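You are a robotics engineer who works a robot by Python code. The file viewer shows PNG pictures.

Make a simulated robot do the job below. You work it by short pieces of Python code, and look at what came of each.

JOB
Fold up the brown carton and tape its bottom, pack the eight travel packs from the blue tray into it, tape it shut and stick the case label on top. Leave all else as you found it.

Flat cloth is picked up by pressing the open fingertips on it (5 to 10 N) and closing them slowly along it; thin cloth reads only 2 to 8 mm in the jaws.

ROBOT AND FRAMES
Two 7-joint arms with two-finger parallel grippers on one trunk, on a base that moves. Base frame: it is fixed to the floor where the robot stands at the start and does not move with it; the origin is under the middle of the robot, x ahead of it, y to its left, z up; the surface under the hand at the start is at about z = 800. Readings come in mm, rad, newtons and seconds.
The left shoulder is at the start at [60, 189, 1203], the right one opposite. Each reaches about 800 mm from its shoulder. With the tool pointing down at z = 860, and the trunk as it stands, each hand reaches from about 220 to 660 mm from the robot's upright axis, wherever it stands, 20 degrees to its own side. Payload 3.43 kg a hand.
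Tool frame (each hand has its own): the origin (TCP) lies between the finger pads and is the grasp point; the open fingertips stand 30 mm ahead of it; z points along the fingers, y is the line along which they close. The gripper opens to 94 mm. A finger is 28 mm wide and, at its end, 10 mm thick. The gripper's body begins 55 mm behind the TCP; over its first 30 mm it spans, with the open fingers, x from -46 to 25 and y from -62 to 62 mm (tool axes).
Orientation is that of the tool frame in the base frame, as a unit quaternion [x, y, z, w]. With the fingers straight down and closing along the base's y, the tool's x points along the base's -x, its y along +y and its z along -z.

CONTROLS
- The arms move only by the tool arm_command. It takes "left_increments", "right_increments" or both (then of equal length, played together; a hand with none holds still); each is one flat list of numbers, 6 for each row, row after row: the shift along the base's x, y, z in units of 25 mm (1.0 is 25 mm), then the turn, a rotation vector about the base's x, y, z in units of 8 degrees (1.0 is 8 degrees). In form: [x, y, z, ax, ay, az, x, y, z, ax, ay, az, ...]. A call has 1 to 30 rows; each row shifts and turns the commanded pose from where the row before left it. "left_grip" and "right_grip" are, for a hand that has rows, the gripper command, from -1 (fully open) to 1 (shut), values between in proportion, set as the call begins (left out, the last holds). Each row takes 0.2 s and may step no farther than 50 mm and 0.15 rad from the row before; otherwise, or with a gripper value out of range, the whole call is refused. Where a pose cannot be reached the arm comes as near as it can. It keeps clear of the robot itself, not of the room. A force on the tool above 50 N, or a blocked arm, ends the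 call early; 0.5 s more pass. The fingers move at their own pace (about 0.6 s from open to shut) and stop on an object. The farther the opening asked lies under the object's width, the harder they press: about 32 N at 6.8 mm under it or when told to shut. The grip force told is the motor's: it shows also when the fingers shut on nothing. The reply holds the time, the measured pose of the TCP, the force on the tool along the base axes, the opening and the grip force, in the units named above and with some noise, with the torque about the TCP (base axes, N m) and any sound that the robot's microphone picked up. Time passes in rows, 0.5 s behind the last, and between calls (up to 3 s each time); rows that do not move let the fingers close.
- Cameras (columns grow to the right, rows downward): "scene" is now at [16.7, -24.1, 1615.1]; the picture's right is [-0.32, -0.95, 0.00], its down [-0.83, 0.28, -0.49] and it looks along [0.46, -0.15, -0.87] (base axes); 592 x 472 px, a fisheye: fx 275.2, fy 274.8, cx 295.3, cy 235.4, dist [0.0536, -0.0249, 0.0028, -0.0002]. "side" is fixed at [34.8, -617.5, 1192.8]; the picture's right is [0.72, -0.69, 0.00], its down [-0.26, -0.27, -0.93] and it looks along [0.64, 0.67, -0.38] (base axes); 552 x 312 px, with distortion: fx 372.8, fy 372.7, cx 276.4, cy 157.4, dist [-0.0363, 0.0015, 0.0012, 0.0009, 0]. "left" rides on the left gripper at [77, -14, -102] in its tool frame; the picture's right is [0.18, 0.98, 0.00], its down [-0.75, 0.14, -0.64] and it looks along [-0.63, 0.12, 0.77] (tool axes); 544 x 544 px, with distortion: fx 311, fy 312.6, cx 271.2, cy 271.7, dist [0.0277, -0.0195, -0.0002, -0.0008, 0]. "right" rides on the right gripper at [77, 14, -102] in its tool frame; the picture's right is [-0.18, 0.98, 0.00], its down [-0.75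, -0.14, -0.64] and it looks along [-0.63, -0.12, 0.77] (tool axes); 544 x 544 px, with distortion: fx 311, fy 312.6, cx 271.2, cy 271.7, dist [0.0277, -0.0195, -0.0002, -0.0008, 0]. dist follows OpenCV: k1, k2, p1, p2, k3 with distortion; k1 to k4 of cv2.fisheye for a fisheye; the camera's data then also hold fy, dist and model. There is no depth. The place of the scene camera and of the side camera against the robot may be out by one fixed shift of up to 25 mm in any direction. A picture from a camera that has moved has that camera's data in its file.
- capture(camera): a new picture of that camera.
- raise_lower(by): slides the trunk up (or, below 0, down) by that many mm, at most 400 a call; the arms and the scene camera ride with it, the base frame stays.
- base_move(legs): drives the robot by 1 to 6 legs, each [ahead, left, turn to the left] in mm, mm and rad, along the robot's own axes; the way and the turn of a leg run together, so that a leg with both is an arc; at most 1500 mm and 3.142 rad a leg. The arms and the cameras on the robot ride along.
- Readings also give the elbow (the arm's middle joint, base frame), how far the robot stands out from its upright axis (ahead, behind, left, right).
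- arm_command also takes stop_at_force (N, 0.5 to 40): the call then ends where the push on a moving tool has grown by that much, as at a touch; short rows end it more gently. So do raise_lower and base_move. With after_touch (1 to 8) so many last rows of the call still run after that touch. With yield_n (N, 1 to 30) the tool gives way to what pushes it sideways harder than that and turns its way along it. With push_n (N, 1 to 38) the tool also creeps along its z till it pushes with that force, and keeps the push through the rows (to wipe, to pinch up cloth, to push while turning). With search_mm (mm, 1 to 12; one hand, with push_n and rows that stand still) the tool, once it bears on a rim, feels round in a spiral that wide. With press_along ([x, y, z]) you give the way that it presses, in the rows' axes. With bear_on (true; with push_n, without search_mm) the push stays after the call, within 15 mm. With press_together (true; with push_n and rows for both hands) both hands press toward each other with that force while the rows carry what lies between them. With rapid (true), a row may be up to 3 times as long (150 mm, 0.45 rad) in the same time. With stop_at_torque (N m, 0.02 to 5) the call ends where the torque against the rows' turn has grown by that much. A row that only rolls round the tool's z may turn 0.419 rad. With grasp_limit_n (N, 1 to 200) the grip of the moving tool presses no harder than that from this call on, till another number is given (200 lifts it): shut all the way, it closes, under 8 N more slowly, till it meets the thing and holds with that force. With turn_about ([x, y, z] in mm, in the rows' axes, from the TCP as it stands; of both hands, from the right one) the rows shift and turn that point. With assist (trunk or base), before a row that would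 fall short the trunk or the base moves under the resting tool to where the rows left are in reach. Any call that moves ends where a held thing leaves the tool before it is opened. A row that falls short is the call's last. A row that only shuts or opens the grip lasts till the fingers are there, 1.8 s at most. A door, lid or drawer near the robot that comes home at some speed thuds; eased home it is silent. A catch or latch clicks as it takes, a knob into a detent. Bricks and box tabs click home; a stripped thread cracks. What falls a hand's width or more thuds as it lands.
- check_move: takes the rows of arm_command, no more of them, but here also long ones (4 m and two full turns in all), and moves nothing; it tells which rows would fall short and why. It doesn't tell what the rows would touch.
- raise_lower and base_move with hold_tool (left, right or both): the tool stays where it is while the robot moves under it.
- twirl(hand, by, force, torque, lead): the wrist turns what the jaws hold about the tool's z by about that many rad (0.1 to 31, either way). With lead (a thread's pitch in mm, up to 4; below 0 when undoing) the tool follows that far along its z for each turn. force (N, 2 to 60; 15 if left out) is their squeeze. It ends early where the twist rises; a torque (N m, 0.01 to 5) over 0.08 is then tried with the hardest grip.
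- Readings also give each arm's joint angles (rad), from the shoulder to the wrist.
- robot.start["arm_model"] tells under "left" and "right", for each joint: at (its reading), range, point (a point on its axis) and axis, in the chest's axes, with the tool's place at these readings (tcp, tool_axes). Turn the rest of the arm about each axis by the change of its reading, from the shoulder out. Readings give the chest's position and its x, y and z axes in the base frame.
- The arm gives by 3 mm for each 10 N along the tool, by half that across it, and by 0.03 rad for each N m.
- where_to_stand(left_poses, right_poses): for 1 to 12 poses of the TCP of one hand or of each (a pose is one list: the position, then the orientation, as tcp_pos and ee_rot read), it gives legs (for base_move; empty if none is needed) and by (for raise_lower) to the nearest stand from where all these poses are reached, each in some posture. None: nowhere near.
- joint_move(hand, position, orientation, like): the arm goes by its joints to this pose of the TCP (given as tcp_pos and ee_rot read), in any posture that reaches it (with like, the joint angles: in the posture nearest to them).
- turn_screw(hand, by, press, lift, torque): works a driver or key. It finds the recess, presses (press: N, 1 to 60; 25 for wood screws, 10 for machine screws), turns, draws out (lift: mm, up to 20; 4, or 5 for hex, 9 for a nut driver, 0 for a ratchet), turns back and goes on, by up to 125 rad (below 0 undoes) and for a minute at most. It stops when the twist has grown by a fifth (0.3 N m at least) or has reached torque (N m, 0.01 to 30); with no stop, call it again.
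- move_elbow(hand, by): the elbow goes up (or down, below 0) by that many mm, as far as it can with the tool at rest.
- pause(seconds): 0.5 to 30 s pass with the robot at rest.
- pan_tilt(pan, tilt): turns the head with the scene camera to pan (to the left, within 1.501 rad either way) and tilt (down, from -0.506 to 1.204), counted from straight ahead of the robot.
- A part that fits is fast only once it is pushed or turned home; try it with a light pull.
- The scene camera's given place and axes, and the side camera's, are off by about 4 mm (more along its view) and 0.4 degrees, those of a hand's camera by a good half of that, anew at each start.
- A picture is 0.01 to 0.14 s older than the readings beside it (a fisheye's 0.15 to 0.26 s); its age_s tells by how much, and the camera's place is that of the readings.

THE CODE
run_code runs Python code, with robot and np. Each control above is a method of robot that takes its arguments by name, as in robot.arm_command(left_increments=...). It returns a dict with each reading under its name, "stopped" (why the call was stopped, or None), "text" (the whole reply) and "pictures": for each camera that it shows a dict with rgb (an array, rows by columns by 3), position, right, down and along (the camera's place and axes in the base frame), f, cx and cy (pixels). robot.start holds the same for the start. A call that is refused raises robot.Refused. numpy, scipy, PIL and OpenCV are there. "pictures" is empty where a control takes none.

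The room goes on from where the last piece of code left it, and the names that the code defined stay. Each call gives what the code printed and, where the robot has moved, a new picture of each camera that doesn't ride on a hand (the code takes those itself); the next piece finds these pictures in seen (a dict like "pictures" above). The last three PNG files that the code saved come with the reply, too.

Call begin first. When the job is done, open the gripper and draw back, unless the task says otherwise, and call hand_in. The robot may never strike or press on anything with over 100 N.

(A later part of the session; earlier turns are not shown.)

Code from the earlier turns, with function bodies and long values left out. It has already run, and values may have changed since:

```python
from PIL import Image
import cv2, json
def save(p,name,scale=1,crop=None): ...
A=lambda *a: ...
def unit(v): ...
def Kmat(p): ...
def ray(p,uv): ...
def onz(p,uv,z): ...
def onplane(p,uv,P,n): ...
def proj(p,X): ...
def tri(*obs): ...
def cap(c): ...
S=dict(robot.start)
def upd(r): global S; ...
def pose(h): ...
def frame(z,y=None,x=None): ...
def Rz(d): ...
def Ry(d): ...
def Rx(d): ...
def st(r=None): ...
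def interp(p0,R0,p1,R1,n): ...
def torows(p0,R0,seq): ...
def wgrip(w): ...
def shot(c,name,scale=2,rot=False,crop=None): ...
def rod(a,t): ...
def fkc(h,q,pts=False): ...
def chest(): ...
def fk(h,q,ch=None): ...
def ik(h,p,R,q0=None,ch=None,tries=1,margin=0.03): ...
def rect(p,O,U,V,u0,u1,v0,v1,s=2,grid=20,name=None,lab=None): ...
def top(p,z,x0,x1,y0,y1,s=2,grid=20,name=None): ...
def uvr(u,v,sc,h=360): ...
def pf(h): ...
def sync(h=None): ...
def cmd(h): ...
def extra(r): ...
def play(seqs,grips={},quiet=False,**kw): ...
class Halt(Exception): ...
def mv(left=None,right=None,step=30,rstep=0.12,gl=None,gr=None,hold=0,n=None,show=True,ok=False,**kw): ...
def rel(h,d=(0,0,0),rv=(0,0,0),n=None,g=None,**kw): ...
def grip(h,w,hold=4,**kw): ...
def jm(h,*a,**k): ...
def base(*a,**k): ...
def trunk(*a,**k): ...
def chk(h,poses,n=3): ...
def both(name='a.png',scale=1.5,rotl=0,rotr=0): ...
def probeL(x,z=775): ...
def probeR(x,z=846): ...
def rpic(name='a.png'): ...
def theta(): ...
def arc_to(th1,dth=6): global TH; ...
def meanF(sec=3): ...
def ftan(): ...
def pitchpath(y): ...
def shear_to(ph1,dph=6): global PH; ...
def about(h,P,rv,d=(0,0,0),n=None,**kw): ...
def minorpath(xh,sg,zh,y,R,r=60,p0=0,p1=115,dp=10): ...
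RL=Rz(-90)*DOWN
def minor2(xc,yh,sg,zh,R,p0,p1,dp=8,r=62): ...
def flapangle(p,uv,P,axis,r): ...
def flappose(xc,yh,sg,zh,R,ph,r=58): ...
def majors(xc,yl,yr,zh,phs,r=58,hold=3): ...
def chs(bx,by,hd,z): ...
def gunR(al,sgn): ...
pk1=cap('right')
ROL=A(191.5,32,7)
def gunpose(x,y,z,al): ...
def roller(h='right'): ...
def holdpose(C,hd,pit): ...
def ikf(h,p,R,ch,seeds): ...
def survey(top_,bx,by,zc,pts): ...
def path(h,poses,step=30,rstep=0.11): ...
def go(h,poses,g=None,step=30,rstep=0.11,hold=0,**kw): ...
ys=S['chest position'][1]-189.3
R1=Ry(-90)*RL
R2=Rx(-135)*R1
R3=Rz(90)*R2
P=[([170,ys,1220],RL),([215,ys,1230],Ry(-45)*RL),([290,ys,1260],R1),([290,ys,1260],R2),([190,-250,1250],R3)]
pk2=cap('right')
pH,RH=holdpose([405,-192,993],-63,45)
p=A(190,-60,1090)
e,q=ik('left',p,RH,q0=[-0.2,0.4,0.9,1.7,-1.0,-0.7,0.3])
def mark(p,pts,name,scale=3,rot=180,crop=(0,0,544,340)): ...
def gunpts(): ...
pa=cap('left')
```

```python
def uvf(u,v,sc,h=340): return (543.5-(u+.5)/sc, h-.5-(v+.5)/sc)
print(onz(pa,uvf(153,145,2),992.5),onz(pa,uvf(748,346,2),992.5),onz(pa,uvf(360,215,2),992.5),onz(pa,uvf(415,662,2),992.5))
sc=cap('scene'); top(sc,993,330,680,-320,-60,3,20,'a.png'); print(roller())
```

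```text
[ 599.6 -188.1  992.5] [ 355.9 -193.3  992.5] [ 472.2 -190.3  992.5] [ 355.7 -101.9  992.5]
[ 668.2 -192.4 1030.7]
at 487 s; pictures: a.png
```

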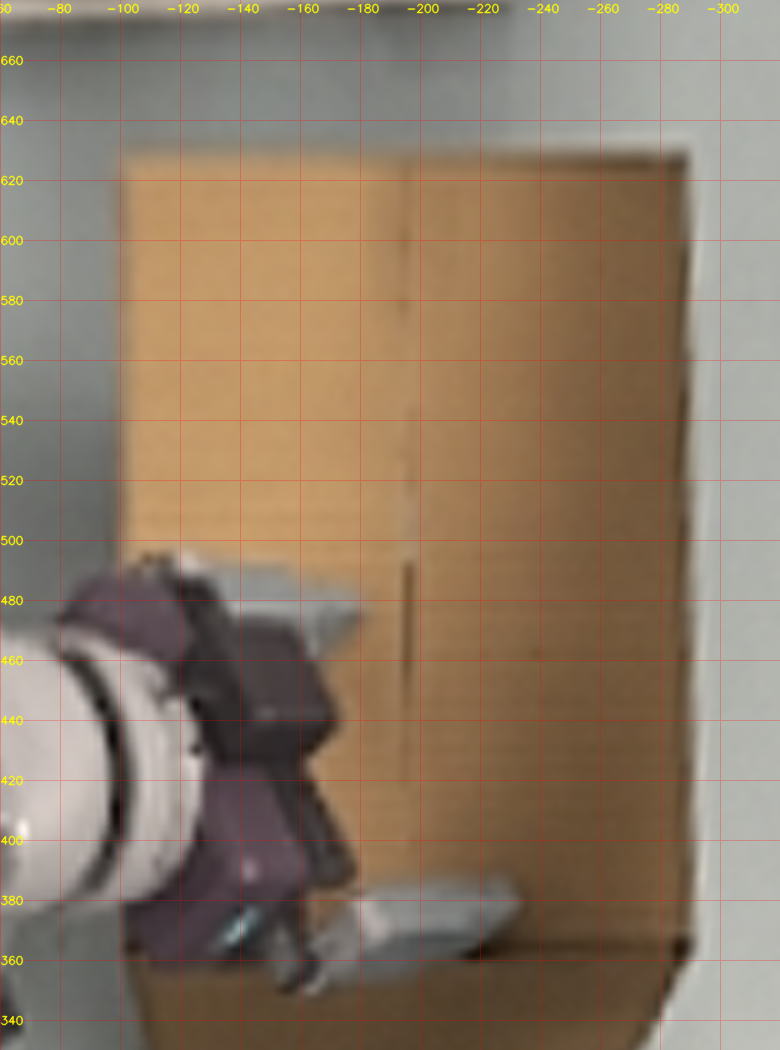

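```python
COM=A(62,-16,7); WG=4.3; TB=np.zeros(3); FB=np.zeros(3)
def gunwrench():
    p,R=pose('right'); Fg=A(0,0,-WG)
    return A(S['right_contact_force'])-Fg-FB, A(S['right_torque'])-np.cross(R.apply(COM)/1000,Fg)-TB
def tare():
    global TB,FB
    TB=np.zeros(3); FB=np.zeros(3); Fs=[];Ts=[]
    for i in range(4):
        upd(robot.pause(seconds=0.6)); F,T=gunwrench(); Fs.append(F); Ts.append(T)
    FB=np.mean(Fs,0); TB=np.mean(Ts,0); print('tare',FB,np.round(TB,2).tolist())
def gunF():
    F,T=gunwrench(); p,R=pose('right'); r=R.apply(ROL)/1000; r[1]=0; L=np.linalg.norm(r); e=r/L; t=np.cross([0,1,0],e)
    return (F@e)*e+(T[1]/L)*t+A(0,F[1],0)
GS=None
def gmove(x,z,al,y=None,hold=3,step=10,show=True,**kw):
    global GS
    x0,y0,z0,a0=GS; y=y0 if y is None else y
    n=max(int(np.ceil(np.linalg.norm([x-x0,y-y0,z-z0])/step)),int(np.ceil(abs(al-a0)/4)),1)
    seq=[gunpose(x0+(x-x0)*k/n,y0+(y-y0)*k/n,z0+(z-z0)*k/n,a0+(al-a0)*k/n) for k in range(1,n+1)]
    r=play({'right':seq+[seq[-1]]*hold},**kw); GS=(x,y,z,al)
    F=gunF()
    if show: print('cmd',np.round(GS,1),'roller',roller(),'Fg',F,'Fraw',gunwrench()[0],'w',S['right_width'],'| L',S['left_contact_force'])
    if r['bad']: raise Halt('ended early')
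    return F
GS=(665,-192,1030,100)
gmove(645,1000,102); gmove(636,950,102); tare()
for i in range(14):
    F=gmove(GS[0]-1.5,950,102)
    if F[0]>2.5: break
s=cap('side'); save(s,'a.png',4,(280,20,480,200))
```

```text
cmd [ 645 -192 1000  102] roller [ 645.5 -192.1  998.4] Fg [-0.2  0.6 -0.4] Fraw [-0.2  0.6 -0.4] w 26.3 | L [-0.1, 0.0, 19.0]
cmd [ 636 -192  950  102] roller [ 637.8 -191.2  949.6] Fg [ 0.1 -0.2  0.7] Fraw [ 0.2 -0.2  0.7] w 26.3 | L [-1.5, 0.1, 17.6]
tare [0.3 0.1 0.2] [-0.01, 0.01, -0.0]
cmd [ 634.5 -192.   950.   102. ] roller [ 635.7 -190.9  948.5] Fg [-0.1  0.7 -0.2] Fraw [ 0.   0.7 -0.2] w 26.3 | L [-0.8, 0.2, 18.8]
cmd [ 633. -192.  950.  102.] roller [ 632.9 -190.7  948. ] Fg [-0.4 -0.1 -1. ] Fraw [-0.6 -0.1 -0.9] w 26.3 | L [-0.8, 0.2, 18.7]
cmd [ 631.5 -192.   950.   102. ] roller [ 633.7 -190.9  948.8] Fg [-0.3 -0.4 -0.6] Fraw [ 0.2 -0.4 -0.7] w 26.3 | L [-0.8, 0.6, 18.4]
cmd [ 630. -192.  950.  102.] roller [ 632.2 -192.1  948.3] Fg [-0.  0.  0.] Fraw [-0.6  0.   0.3] w 26.3 | L [-0.3, 0.3, 18.4]
cmd [ 628.5 -192.   950.   102. ] roller [ 629.3 -191.1  949.9] Fg [0.8 0.  1.2] Fraw [0.7 0.  1.3] w 26.3 | L [-0.6, 0.1, 18.3]
cmd [ 627. -192.  950.  102.] roller [ 629.9 -191.8  947.4] Fg [ 1.8 -0.8 -0.4] Fraw [ 2.5 -0.8 -0.7] w 26.3 | L [-1.2, -0.4, 18.8]
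cmd [ 625.5 -192.   950.   102. ] roller [ 628.8 -191.4  949. ] Fg [2.5 1.  0.2] Fraw [2.3 1.  0.3] w 26.3 | L [-1.4, 0.4, 18.4]
cmd [ 624. -192.  950.  102.] roller [ 629.3 -192.1  949.6] Fg [ 3.1 -0.2 -1.1] Fraw [ 3.  -0.2 -1. ] w 26.3 | L [-1.2, -0.6, 18.8]
at 501 s; pictures: scene, side, a.png
```

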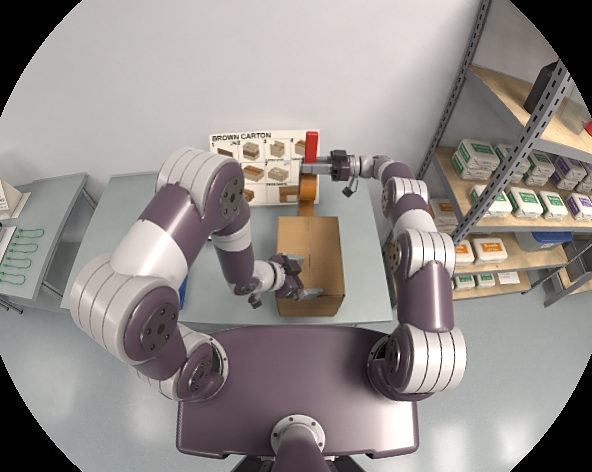

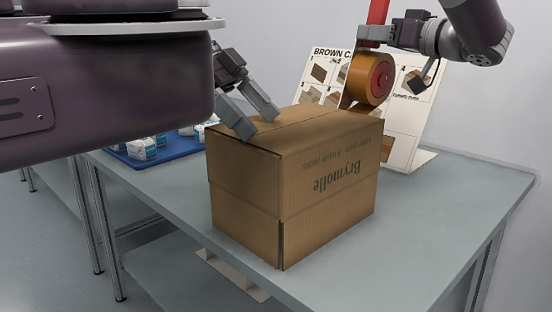

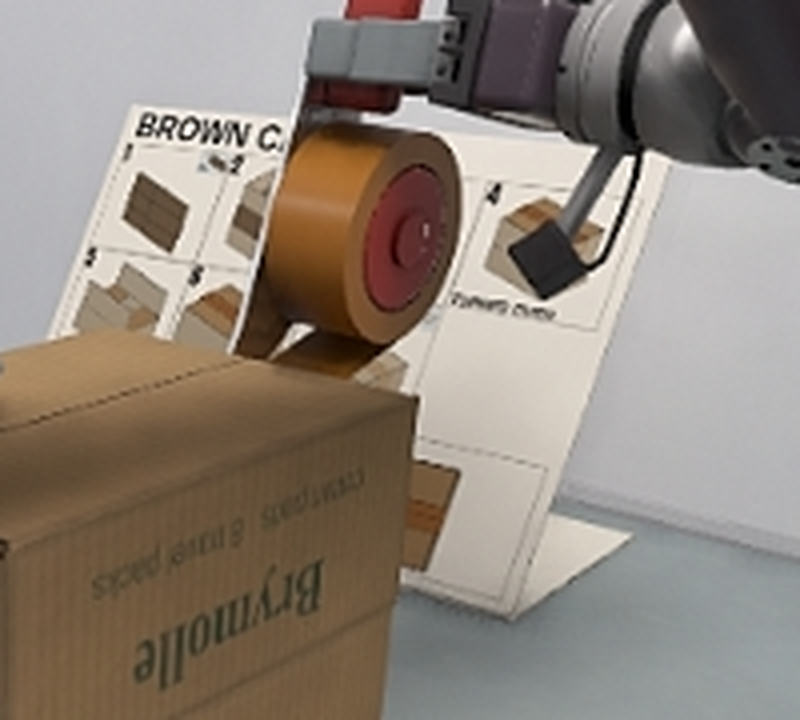

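```python
F=gmove(622,950,102)
for z in(954,960,967,974,981):
    F=gmove(GS[0]+np.clip((F[0]-4)*0.7,-2,2),z,102,step=4)
s=cap('side'); save(s,'a.png',4,(280,20,480,200))
```

```text
> heard: rip
cmd [ 622 -192  950  102] roller [ 629.  -191.3  948.3] Fg [4.6 0.9 0.7] Fraw [4.4 0.9 0.8] w 26.3 | L [-0.5, -0.6, 18.3]
  > heard: rip
cmd [ 622.4 -192.   954.   102. ] roller [ 627.7 -192.2  953. ] Fg [ 4.1 -0.1 -0.9] Fraw [ 4.2 -0.1 -0.9] w 26.3 | L [-1.5, -0.4, 19.6]
cmd [ 622.5 -192.   960.   102. ] roller [ 627.  -192.5  958. ] Fg [4.1 0.1 0.2] Fraw [4.3 0.1 0.2] w 26.3 | L [-0.8, 0.6, 19.2]
cmd [ 622.6 -192.   967.   102. ] roller [ 626.  -191.3  964.5] Fg [ 4.2  0.  -0.7] Fraw [ 3.1  0.  -0.2] w 26.3 | L [-1.6, 0.2, 18.5]
cmd [ 622.7 -192.   974.   102. ] roller [ 628.4 -190.5  972.4] Fg [ 3.6 -0.1 -0.4] Fraw [ 3.8 -0.1 -0.4] w 26.3 | L [-0.8, 0.5, 18.8]
  > heard: rip
cmd [ 622.4 -192.   981.   102. ] roller [ 627.3 -191.2  978.7] Fg [4.2 0.4 0.5] Fraw [4.6 0.4 0.3] w 26.3 | L [-0.8, 0.8, 18.6]
at 508 s; pictures: scene, side, a.png
```

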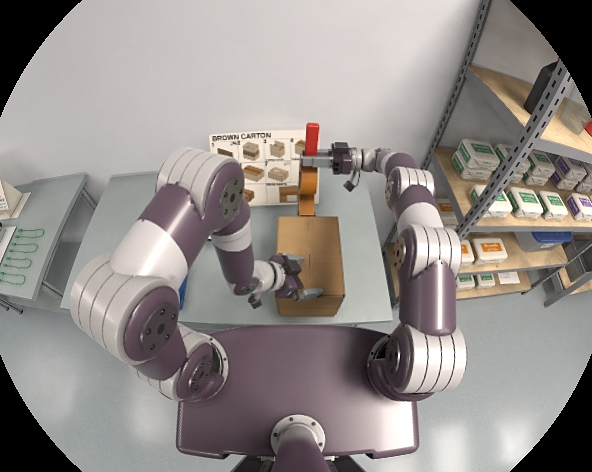

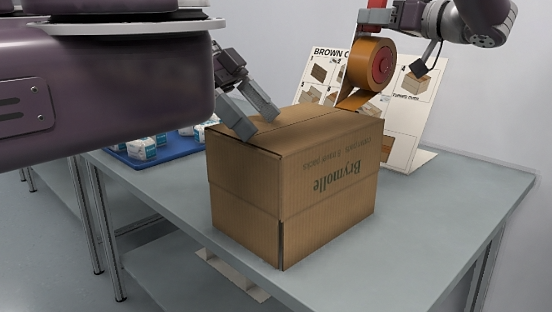

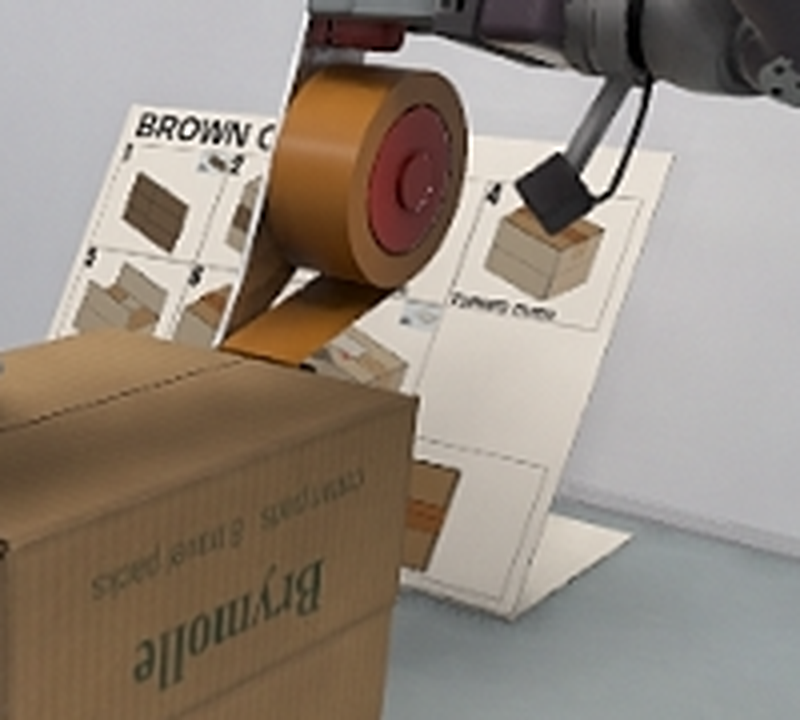

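```python
gmove(623,989,102,step=4)
rad=12.0
for ps_,al in[(22,92),(45,76),(68,60),(90,45)]:
    a=np.radians(ps_); n=A(np.cos(a),0,np.sin(a))
    F=gmove(611+rad*np.cos(a),989+rad*np.sin(a),al,step=4)
    rad+=np.clip((F@n-3.5)*0.5,-2,3)+0.5
s=cap('side'); save(s,'a.png',4,(250,20,450,200))
```

```text
cmd [ 623 -192  989  102] roller [ 628.9 -191.   987.7] Fg [4.4 0.2 0. ] Fraw [3.8 0.2 0.3] w 26.3 | L [-0.4, -0.8, 19.0]
cmd [ 622.1 -192.   993.5   92. ] roller [ 626.4 -190.6  992.8] Fg [ 3.2 -0.5  1.8] Fraw [ 2.1 -0.5  2.1] w 26.3 | L [-0.8, -0.5, 18.1]
  > heard: rip
cmd [ 619.9 -192.   997.9   76. ] roller [ 620.5 -190.4  999. ] Fg [ 2.5 -0.7  3.6] Fraw [ 1.6 -0.7  3.6] w 26.3 | L [-0.1, 0.2, 18.5]
cmd [ 616.1 -192.  1001.5   60. ] roller [ 617.2 -191.4 1002.1] Fg [ 2.5 -0.4  4.9] Fraw [ 0.7 -0.4  4.1] w 26.3 | L [-0.3, -0.2, 17.9]
cmd [ 611. -192. 1004.   45.] roller [ 607.  -191.1 1004.3] Fg [-1.  -0.6  3.4] Fraw [-1.4 -0.6  3.2] w 26.3 | L [0.0, 0.3, 17.0]
at 515 s; pictures: scene, side, a.png
```

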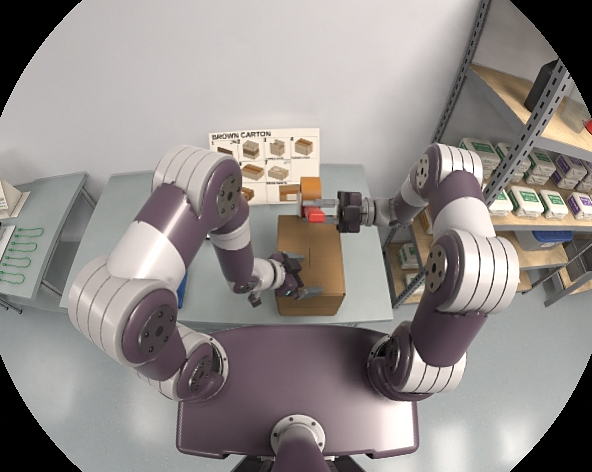

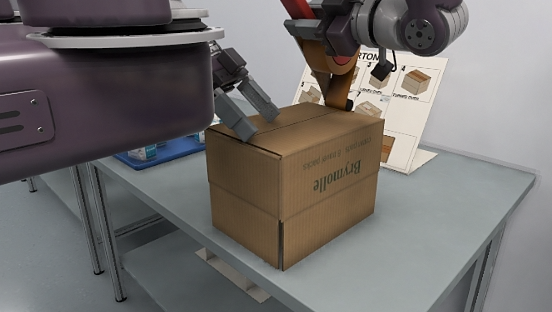

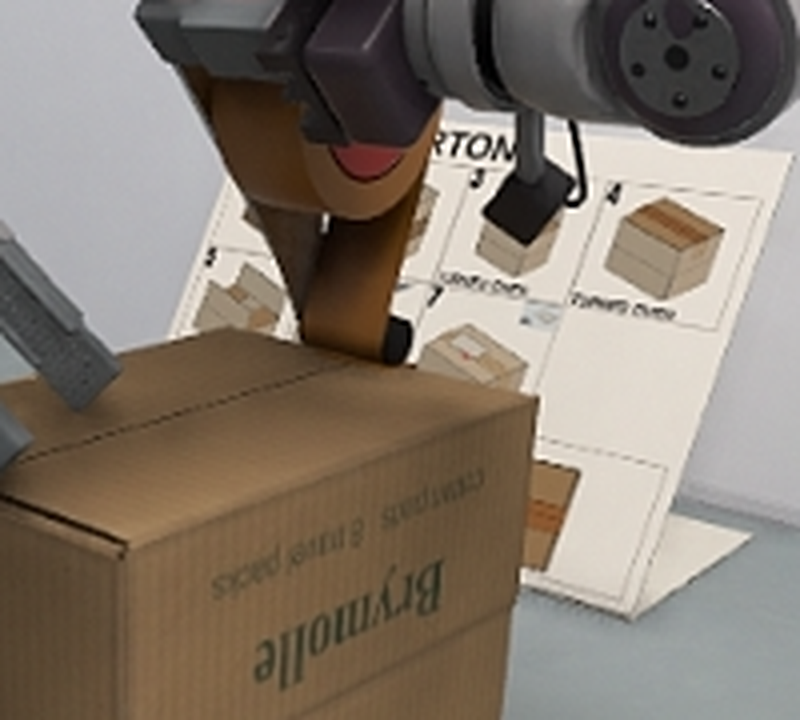

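```python
def roll_top(x1,al1,Fd=5,dx=14):
    x0,a0=GS[0],GS[3]; n=int(np.ceil(abs(x1-x0)/dx)); F=gunF()
    for k in range(1,n+1):
        F=gmove(x0+(x1-x0)*k/n,GS[2]+np.clip((F[2]-Fd)*0.35,-1.5,2),a0+(al1-a0)*k/n,step=7)
    return F
roll_top(495,50)
s=cap('side'); save(s,'a.png',4,(220,20,420,200))
pa=shot('left','b.png',2,True,(0,0,544,340))
```

```text
cmd [ 598.1 -192.  1003.4   45.6] roller [ 598.  -190.2 1004.1] Fg [-0.4  0.1  4.3] Fraw [-0.5  0.1  4.2] w 26.3 | L [-0.1, 0.1, 17.5]
  > heard: rip
cmd [ 585.2 -192.  1003.2   46.1] roller [ 586.4 -191.4 1003.6] Fg [ 0.5 -0.9  6.1] Fraw [ 0.5 -0.9  6. ] w 26.3 | L [1.3, 0.6, 16.9]
cmd [ 572.3 -192.  1003.5   46.7] roller [ 574.7 -192.6 1003.8] Fg [0.5 0.3 6.8] Fraw [0.2 0.3 6.5] w 26.3 | L [1.1, 0.4, 16.5]
  > heard: rip
cmd [ 559.4 -192.  1004.1   47.2] roller [ 560.2 -190.6 1003.9] Fg [-0.1 -0.5  7. ] Fraw [ 0.4 -0.5  7.3] w 26.3 | L [0.2, 0.8, 16.4]
  > heard: rip
cmd [ 546.6 -192.  1004.8   47.8] roller [ 545.2 -190.5 1003.4] Fg [0.3 0.6 3.9] Fraw [0.  0.6 3.8] w 26.3 | L [0.2, 0.3, 16.7]
cmd [ 533.7 -192.  1004.5   48.3] roller [ 535.1 -191.4 1005.2] Fg [-0.3 -0.9  5.6] Fraw [-0.5 -0.9  5.4] w 26.3 | L [1.1, 0.4, 16.8]
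  > heard: rip
cmd [ 520.8 -192.  1004.7   48.9] roller [ 521.7 -191.2 1002.7] Fg [-0.1 -0.2  5.1] Fraw [-0.2 -0.2  5. ] w 26.3 | L [0.8, 0.4, 16.9]
cmd [ 507.9 -192.  1004.7   49.4] roller [ 509.4 -192.  1004.6] Fg [-0.1  1.   3.3] Fraw [0.2 1.  3.5] w 26.3 | L [0.8, -0.2, 16.6]
  > heard: rip
cmd [ 495.  -192.  1004.1   50. ] roller [ 497.  -190.5 1004.3] Fg [-0.6 -1.1  5.4] Fraw [-0.8 -1.1  5.2] w 26.3 | L [-0.1, 0.6, 17.7]
at 525 s; pictures: scene, side, a.png, b.png
```

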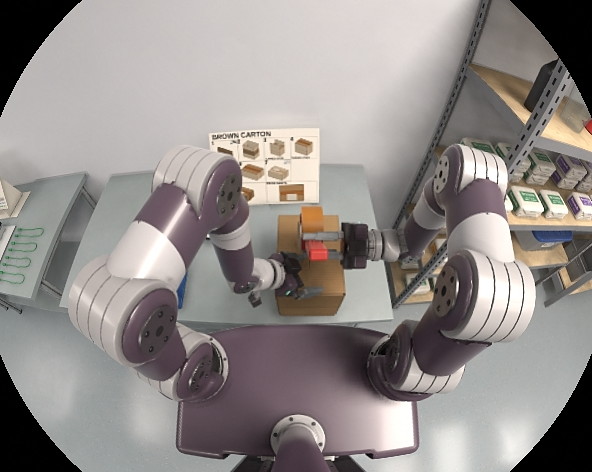

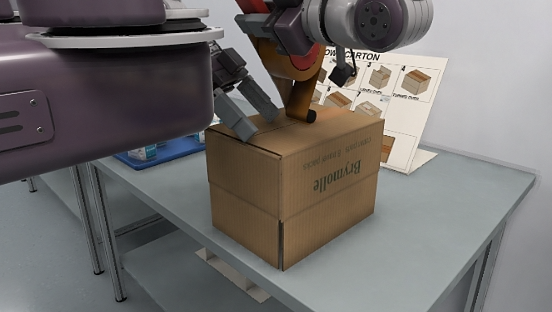

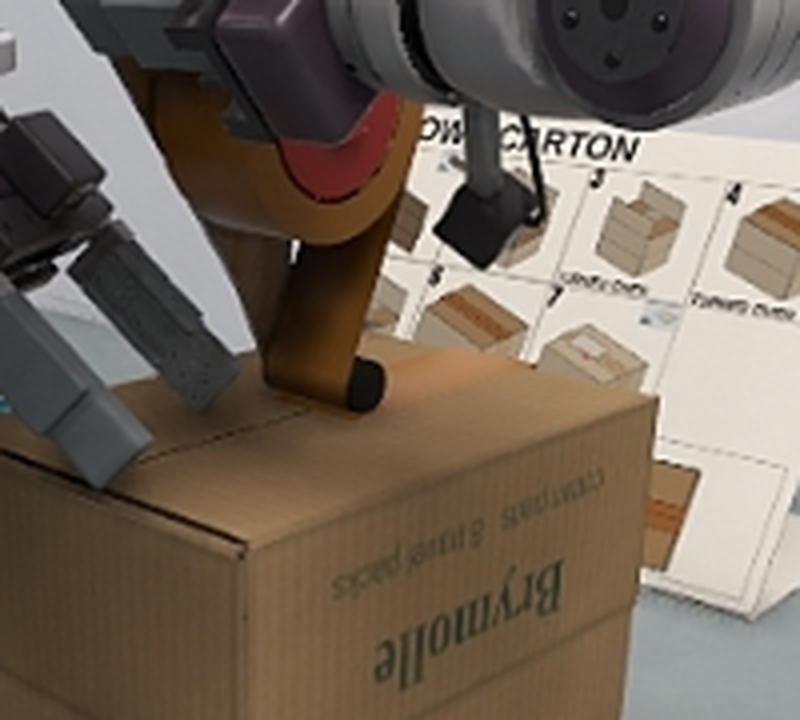

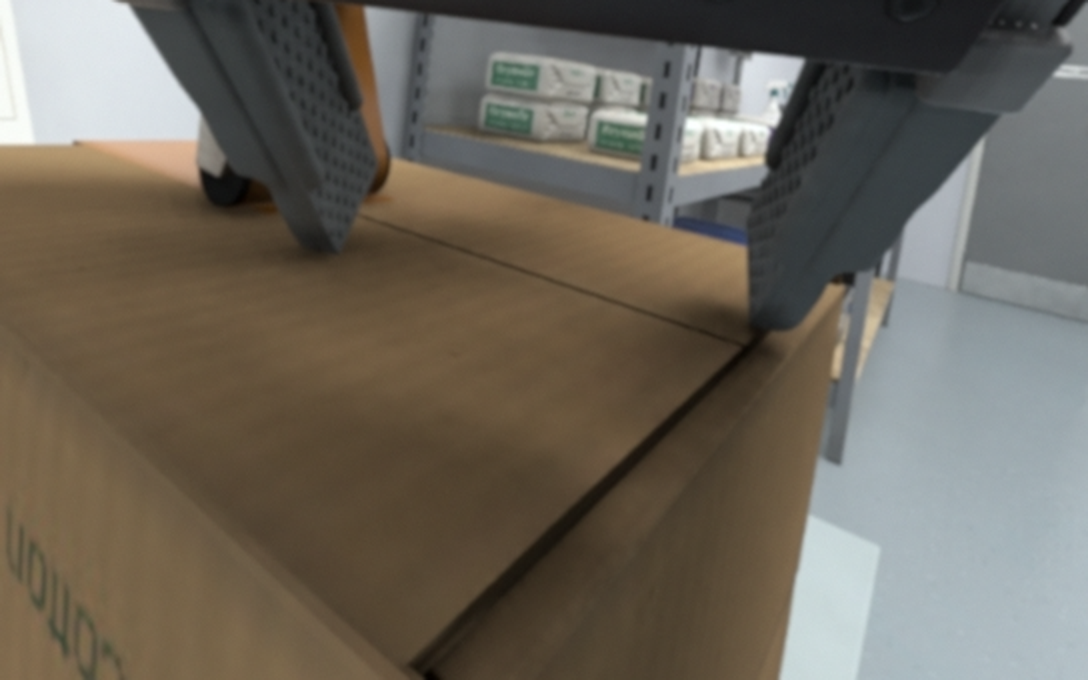

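```python
for d in(3,3,4,15):
    rel('left',(0,0,d),hold=3,show=False,step=4); pf('left'); print('   gun',gunF())
pa=shot('left','b.png',2,True,(0,0,544,340))
```

```text
left [ 395.8 -173.3 1023. ] F [-0.4 -0.8 11.6] T [-0.19, -0.01, 0.02] w 93.9 
   gun [0.1 0.1 4.6]
left [ 395.3 -172.2 1025.4] F [-0.8  0.5  0.1] T [-0.01, 0.0, -0.01] w 93.8 
   gun [-0.5  0.1  5.4]
left [ 395.9 -172.3 1029.3] F [ 0.3 -0.2 -0.8] T [0.0, 0.04, 0.02] w 93.8 
   gun [-0.4 -0.3  5.9]
left [ 395.6 -171.8 1044.3] F [ 1.4 -0.4  0. ] T [0.02, 0.0, 0.0] w 93.8 
   gun [-0.4 -0.3  6.1]
at 529 s; pictures: scene, side, b.png
```

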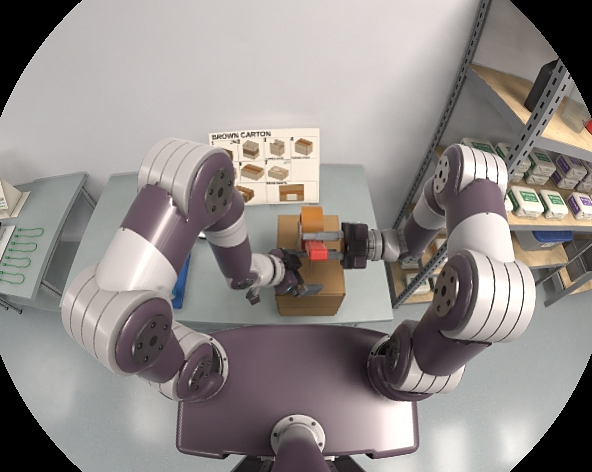

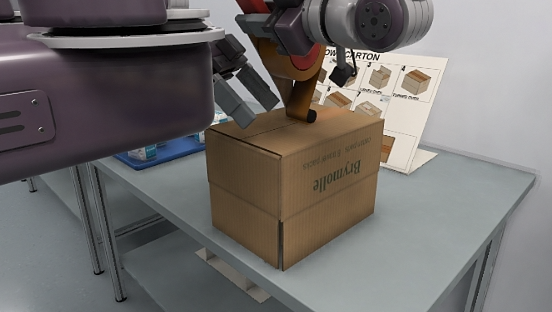

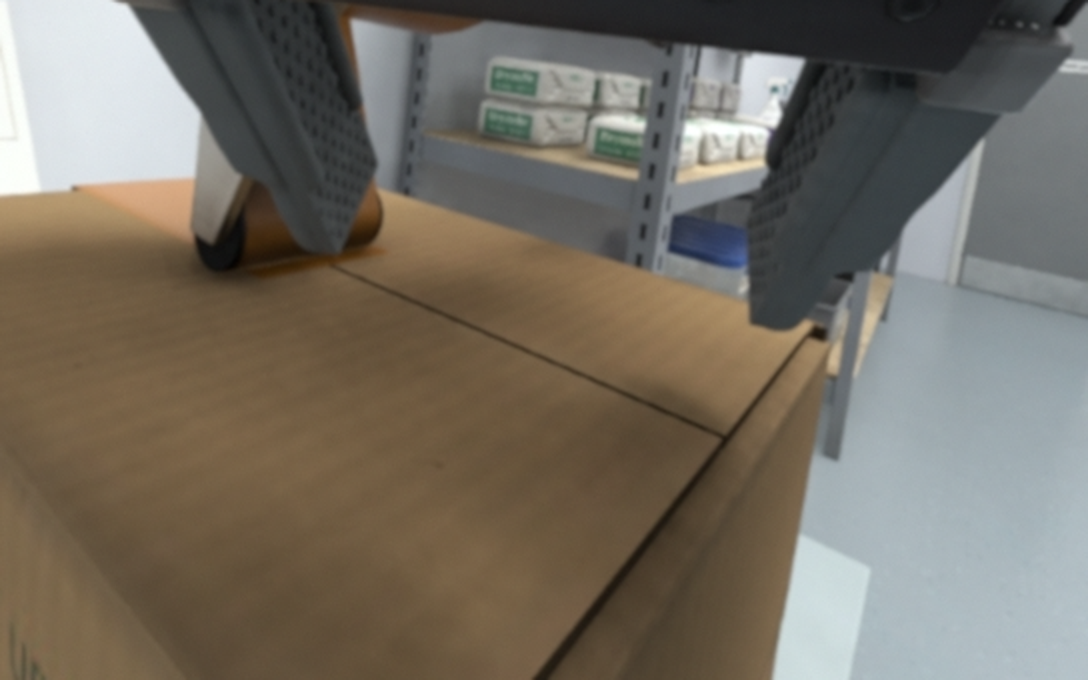

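```python
pB,RB=holdpose([450,-128,993],-85,50)
go('left',[(pH+A(10,70,40),RH),(pB+A(40,20,40),RB)])
gmove(495,GS[2]+1,50)
base([-150,0,0],hold_tool='right')
print(roller(),gunF())
go('left',[(pB+A(0,0,25),RB),(pB+A(0,0,3),RB)],step=15)
def pressL(Fd,mx=12):
    for i in range(mx):
        f=S['left_contact_force'][2]
        if f>Fd: break
        rel('left',(0,0,-1.5),hold=3,show=False)
    pf('left')
pressL(13)
```

```text
left [ 487.2  -90.1 1066.9] F [-0.5  0.6  0.9] T [-0.02, 0.01, 0.0] w 93.8 
  q [0.028, 0.471, 0.527, 1.852, -1.857, -0.733, 0.445]
cmd [ 495.  -192.  1005.1   50. ] roller [ 497.  -191.1 1003.8] Fg [-0.8  0.7  5.9] Fraw [-0.9  0.7  5.8] w 26.3 | L [0.8, 0.5, 0.1]
base [-70.9, -160.8, 0.003] chest [-67.4, -160.6, 1275.3] None
[ 496.1 -192.4 1004.4] [-0.9  0.4  5.5]
left [ 447.8 -108.6 1028. ] F [ 0.2 -0.7  0.1] T [0.02, -0.01, -0.02] w 93.8 
  q [-0.016, 0.866, 0.326, 1.431, -2.039, -0.799, 0.752]
left [ 448.6 -108.7 1024.6] F [-2.1 -0.4 15.8] T [-0.14, 0.04, 0.0] w 93.7
at 543 s; pictures: scene, side
```

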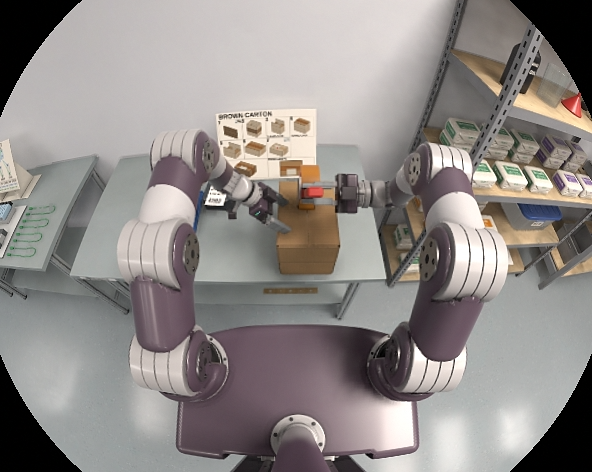

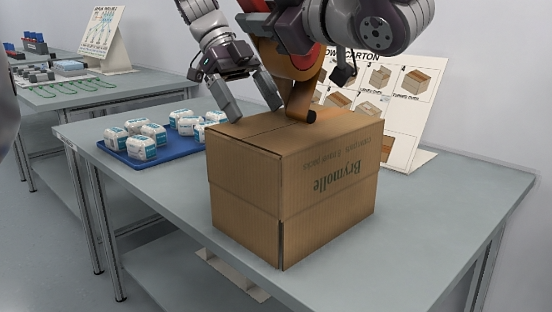

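```python
GS=(496,-192,1004.4,50)
roll_top(356,35)
rad=12.5
for ps_,al in[(90,34),(112,31),(135,28),(158,25),(180,22)]:
    a=np.radians(ps_); n=A(np.cos(a),0,np.sin(a))
    F=gmove(354+rad*np.cos(a),989+(rad+(1.5 if ps_<130 else 0))*np.sin(a),al,step=4)
    rad+=np.clip((F@n-3.5)*0.35,-2,2)
s=cap('side'); save(s,'a.png',4,(140,40,360,240))
```

```text
> heard: rip
cmd [ 482.  -192.  1003.9   48.5] roller [ 481.7 -193.1 1005. ] Fg [0.1 0.6 4. ] Fraw [-0.8  0.6  3.5] w 26.3 | L [-1.8, -1.2, 15.4]
cmd [ 468.  -192.  1003.6   47. ] roller [ 466.9 -195.7 1004.4] Fg [-0.3  0.1  5.8] Fraw [-0.4  0.1  5.8] w 26.3 | L [-2.0, -1.4, 16.1]
  > heard: rip
cmd [ 454.  -192.  1003.9   45.5] roller [ 453.2 -195.8 1004. ] Fg [0.  0.  3.6] Fraw [0.5 0.  4. ] w 26.3 | L [-1.6, -1.2, 15.6]
  > heard: rip
cmd [ 440.  -192.  1003.4   44. ] roller [ 438.5 -192.8 1004.1] Fg [-0.5 -0.8  4. ] Fraw [-0.1 -0.8  4.2] w 26.3 | L [-1.7, 0.0, 16.0]
cmd [ 426.  -192.  1003.    42.5] roller [ 427.1 -192.9 1004.2] Fg [ 0.4 -0.3  4.3] Fraw [ 0.5 -0.3  4.3] w 26.3 | L [-1.9, -0.6, 15.0]
  > heard: rip
cmd [ 412.  -192.  1002.8   41. ] roller [ 413.2 -194.4 1003.9] Fg [ 0.6 -0.2  5.8] Fraw [ 0.3 -0.2  5.5] w 26.3 | L [-1.9, -0.6, 14.4]
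  > heard: rip
cmd [ 398.  -192.  1003.1   39.5] roller [ 396.9 -193.8 1005.1] Fg [-0.3 -0.6  5.7] Fraw [-0.2 -0.6  5.8] w 26.3 | L [-1.2, -1.3, 15.6]
cmd [ 384.  -192.  1003.3   38. ] roller [ 385.2 -191.9 1004.9] Fg [-0.2 -0.1  5. ] Fraw [ 0.1 -0.1  5.3] w 26.3 | L [-0.9, -0.1, 15.6]
  > heard: rip
cmd [ 370.  -192.  1003.3   36.5] roller [ 370.3 -193.1 1004.3] Fg [ 0.3 -0.2  5.3] Fraw [ 1.  -0.2  5.9] w 26.3 | L [-1.4, -0.9, 14.7]
cmd [ 356.  -192.  1003.4   35. ] roller [ 355.  -192.8 1004.6] Fg [ 0.3 -0.8  5.3] Fraw [-0.1 -0.8  4.8] w 26.3 | L [-0.7, 0.2, 13.7]
cmd [ 354. -192. 1003.   34.] roller [ 349.7 -193.7 1001.7] Fg [-4.6 -0.2  5.9] Fraw [-4.4 -0.2  6.2] w 26.3 | L [0.7, -0.9, 14.3]
cmd [ 349.  -192.  1002.8   31. ] roller [ 346.4 -194.  1000.8] Fg [ 0.   0.4 -0. ] Fraw [ 0.   0.4 -0. ] w 26.3 | L [-2.6, -0.2, 15.3]
cmd [ 345.4 -192.   997.6   28. ] roller [ 343.6 -193.9  997.3] Fg [-0.3  0.8  0.1] Fraw [0.  0.8 0.5] w 26.3 | L [-1.6, -1.0, 14.9]
  > the trunk leant on something, up to 9 N
cmd [ 343.8 -192.   993.1   25. ] roller [ 341.3 -194.8  992.1] Fg [ 2.1 -1.8 -6.3] Fraw [ 9.  -1.8  3.4] w 27.4 | L [-1.7, 0.3, 14.8]
  > the trunk leant on something, up to 11 N
cmd [ 345. -192.  989.   22.] roller [ 340.2 -193.6  985.7] Fg [ 1.1 -1.3 -7. ] Fraw [ 9.8 -1.3  6.2] w 29.6 | L [-1.7, -0.9, 14.6]
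at 562 s; pictures: scene, side, a.png
```

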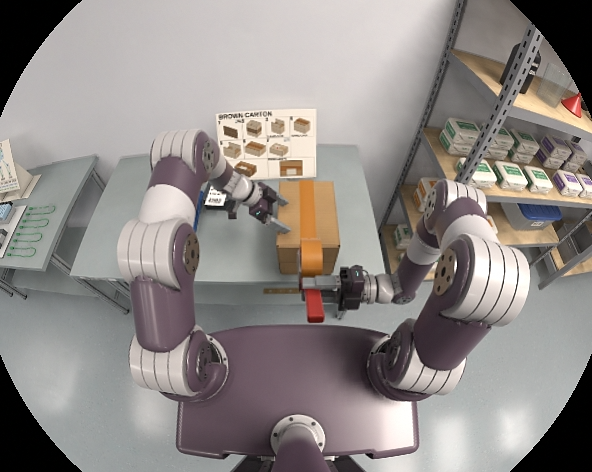

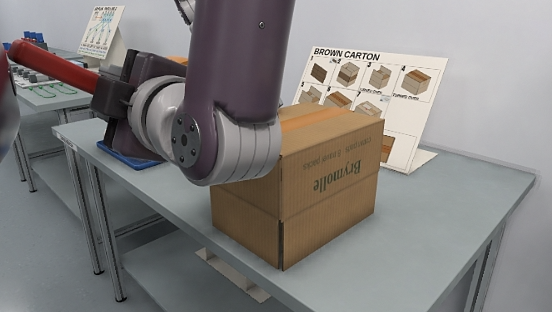

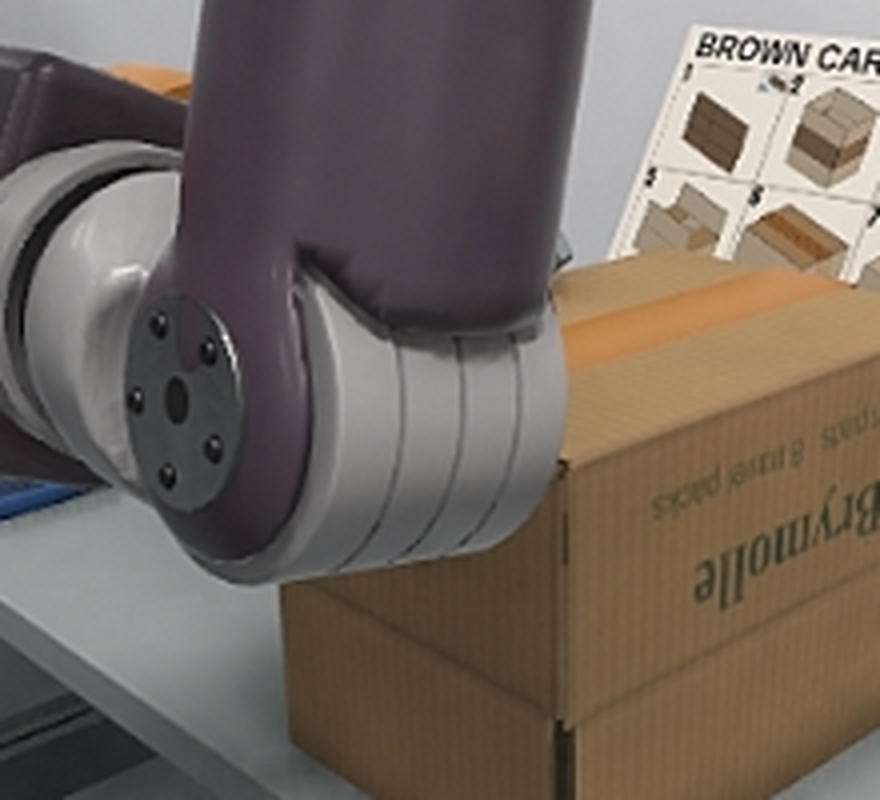

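```python
gmove(341,993,33,step=4)
print(S['stands out'])
base([-90,0,0],hold_tool='both')
print(roller(),gunF()); st()
pk3=cap('right')
Image.fromarray(np.hstack([pk2['rgb'][:340],pk3['rgb'][:340]])).save('a.png')
```

```text
> the trunk leant on something, up to 10 N
cmd [ 341 -192  993   33] roller [ 338.2 -193.9  993.1] Fg [-1.8 -0.7  0.8] Fraw [-1.5 -0.7  1.2] w 26.0 | L [-1.8, -0.7, 15.4]
[581.0, 256.0, 266.0, 303.0]
base [-161.0, -159.5, 0.001] chest [-159.7, -161.5, 1274.7] None
[ 339.3 -193.1  993.2] [-2.4 -0.2  0.7]
left [ 448.3 -107.7 1025.7] z [0.05, -0.64, -0.76] y [1.0, 0.08, 0.0] F [0.2, -0.2, 14.4] T [-0.13, 0.06, -0.16] w 93.6 g 0.1
right [ 195.8 -199.7 1124. ] z [0.0, 1.0, 0.0] y [-0.54, 0.0, -0.84] F [-2.7, -0.1, -4.0] T [-0.05, 0.5, 0.0] w 26.0 g 31.9
t 565.3 stopped None
at 565 s; pictures: scene, side, a.png
```

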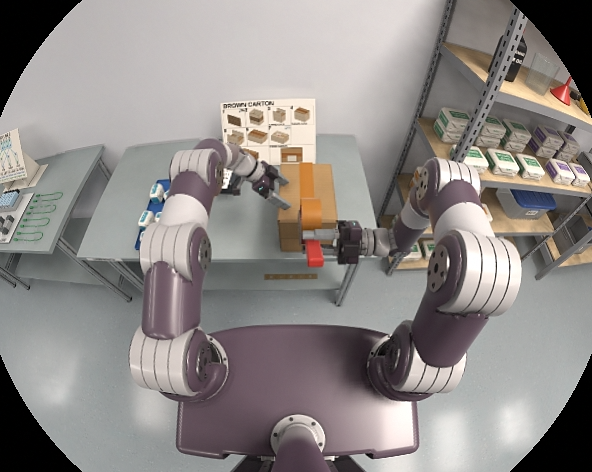

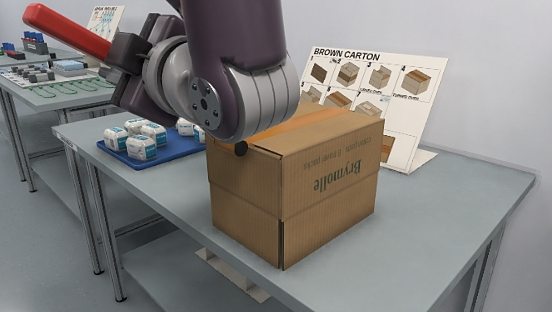

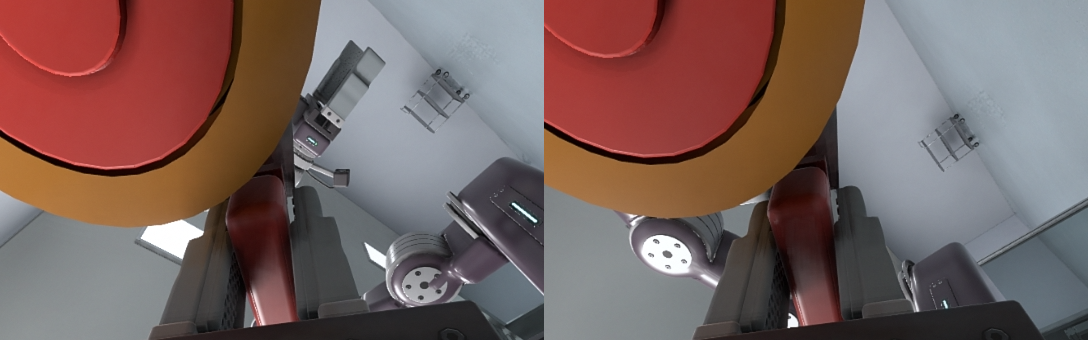

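```python
ROL=A(194.5,32,7); COM=A(65,-16,7)
r_=roller(); GS=(r_[0]+1,-193,r_[2],33); print(GS)
F=gmove(341,986,27,y=-192,step=4)
for z,al in[(980,22),(972,22),(964,22),(956,22),(948,22),(941,22),(935,22)]:
    F=gmove(GS[0]+np.clip((F[0]+4.5)*0.35,-2,2),z,al,step=4)
s=cap('side'); save(s,'a.png',4,(140,40,360,240))
```

```text
(np.float64(342.8666950127257), -193, np.float64(991.6219168664381), 33)
cmd [ 341 -192  986   27] roller [ 340.8 -192.4  986.4] Fg [-1.4 -0.4  0.8] Fraw [-1.8 -0.4  0.3] w 26.0 | L [0.7, 0.0, 1.8]
cmd [ 342.1 -192.   980.    22. ] roller [ 341.5 -192.8  980.2] Fg [-0.2  0.  -0.3] Fraw [-0.4  0.  -0.7] w 26.0 | L [0.3, 0.8, 2.2]
cmd [ 343.6 -192.   972.    22. ] roller [ 342.7 -193.1  971.3] Fg [-0.2  0.  -0.1] Fraw [0.2 0.  0.7] w 26.0 | L [0.5, 0.2, 1.9]
cmd [ 345.1 -192.   964.    22. ] roller [ 343.3 -192.5  964.2] Fg [-2.2  0.   0.1] Fraw [-2.3  0.  -0. ] w 26.0 | L [0.5, 0.5, 2.1]
cmd [ 345.9 -192.   956.    22. ] roller [ 345.5 -193.7  956.1] Fg [-1.  -0.6 -0.4] Fraw [-1.  -0.6 -0.4] w 26.0 | L [0.8, 0.3, 2.4]
cmd [ 347.1 -192.   948.    22. ] roller [ 345.8 -192.6  946.4] Fg [-2.8 -0.8  0.4] Fraw [-2.6 -0.8  0.7] w 26.0 | L [1.3, 0.6, 1.7]
cmd [ 347.7 -192.   941.    22. ] roller [ 348.  -191.8  940.8] Fg [-1.1 -0.6  0. ] Fraw [-0.8 -0.6  0.6] w 26.0 | L [1.0, -0.3, 1.5]
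cmd [ 348.9 -192.   935.    22. ] roller [ 347.  -190.8  933.6] Fg [-2.4  0.1  0.1] Fraw [-1.9  0.1  1. ] w 26.0 | L [0.8, -0.7, 1.9]
at 576 s; pictures: scene, side, a.png
```

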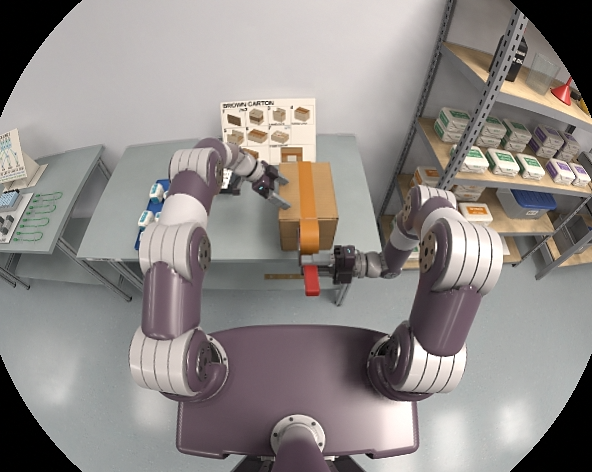

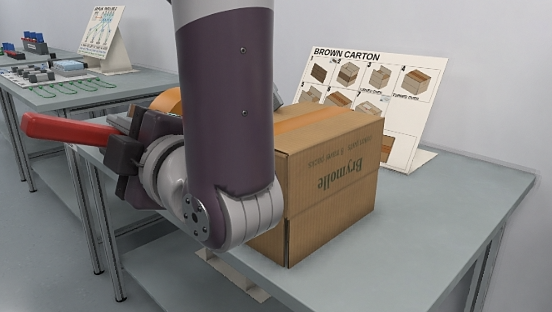

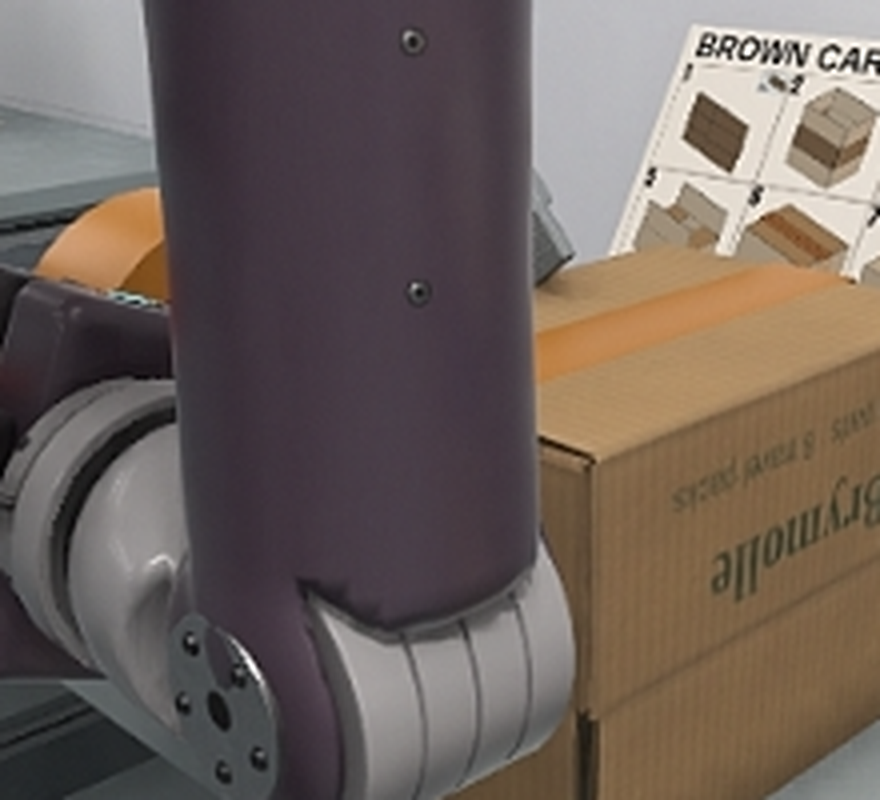

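```python
rel('left',(0,20,25))
pv,Rv=holdpose([300,-95,975],-70,50)
go('left',[(A(330,-60,1060),RB),(pv,Rv)])
pa=cap('left'); mark(pa,[],'a.png',3)
```

```text
left [ 449.9  -88.  1050.8] err [ 1.6 -0.3  0.1] 0.0deg F [-0.4, -0.1, -0.6] w 93.6 g 0.1
left [ 293.1  -75.4 1004. ] F [-1.2  1.1 -0.7] T [0.01, -0.04, 0.03] w 93.6 
  q [0.052, 0.641, 0.609, 1.682, -1.525, -0.663, 0.319]
at 579 s; pictures: scene, side, a.png
```

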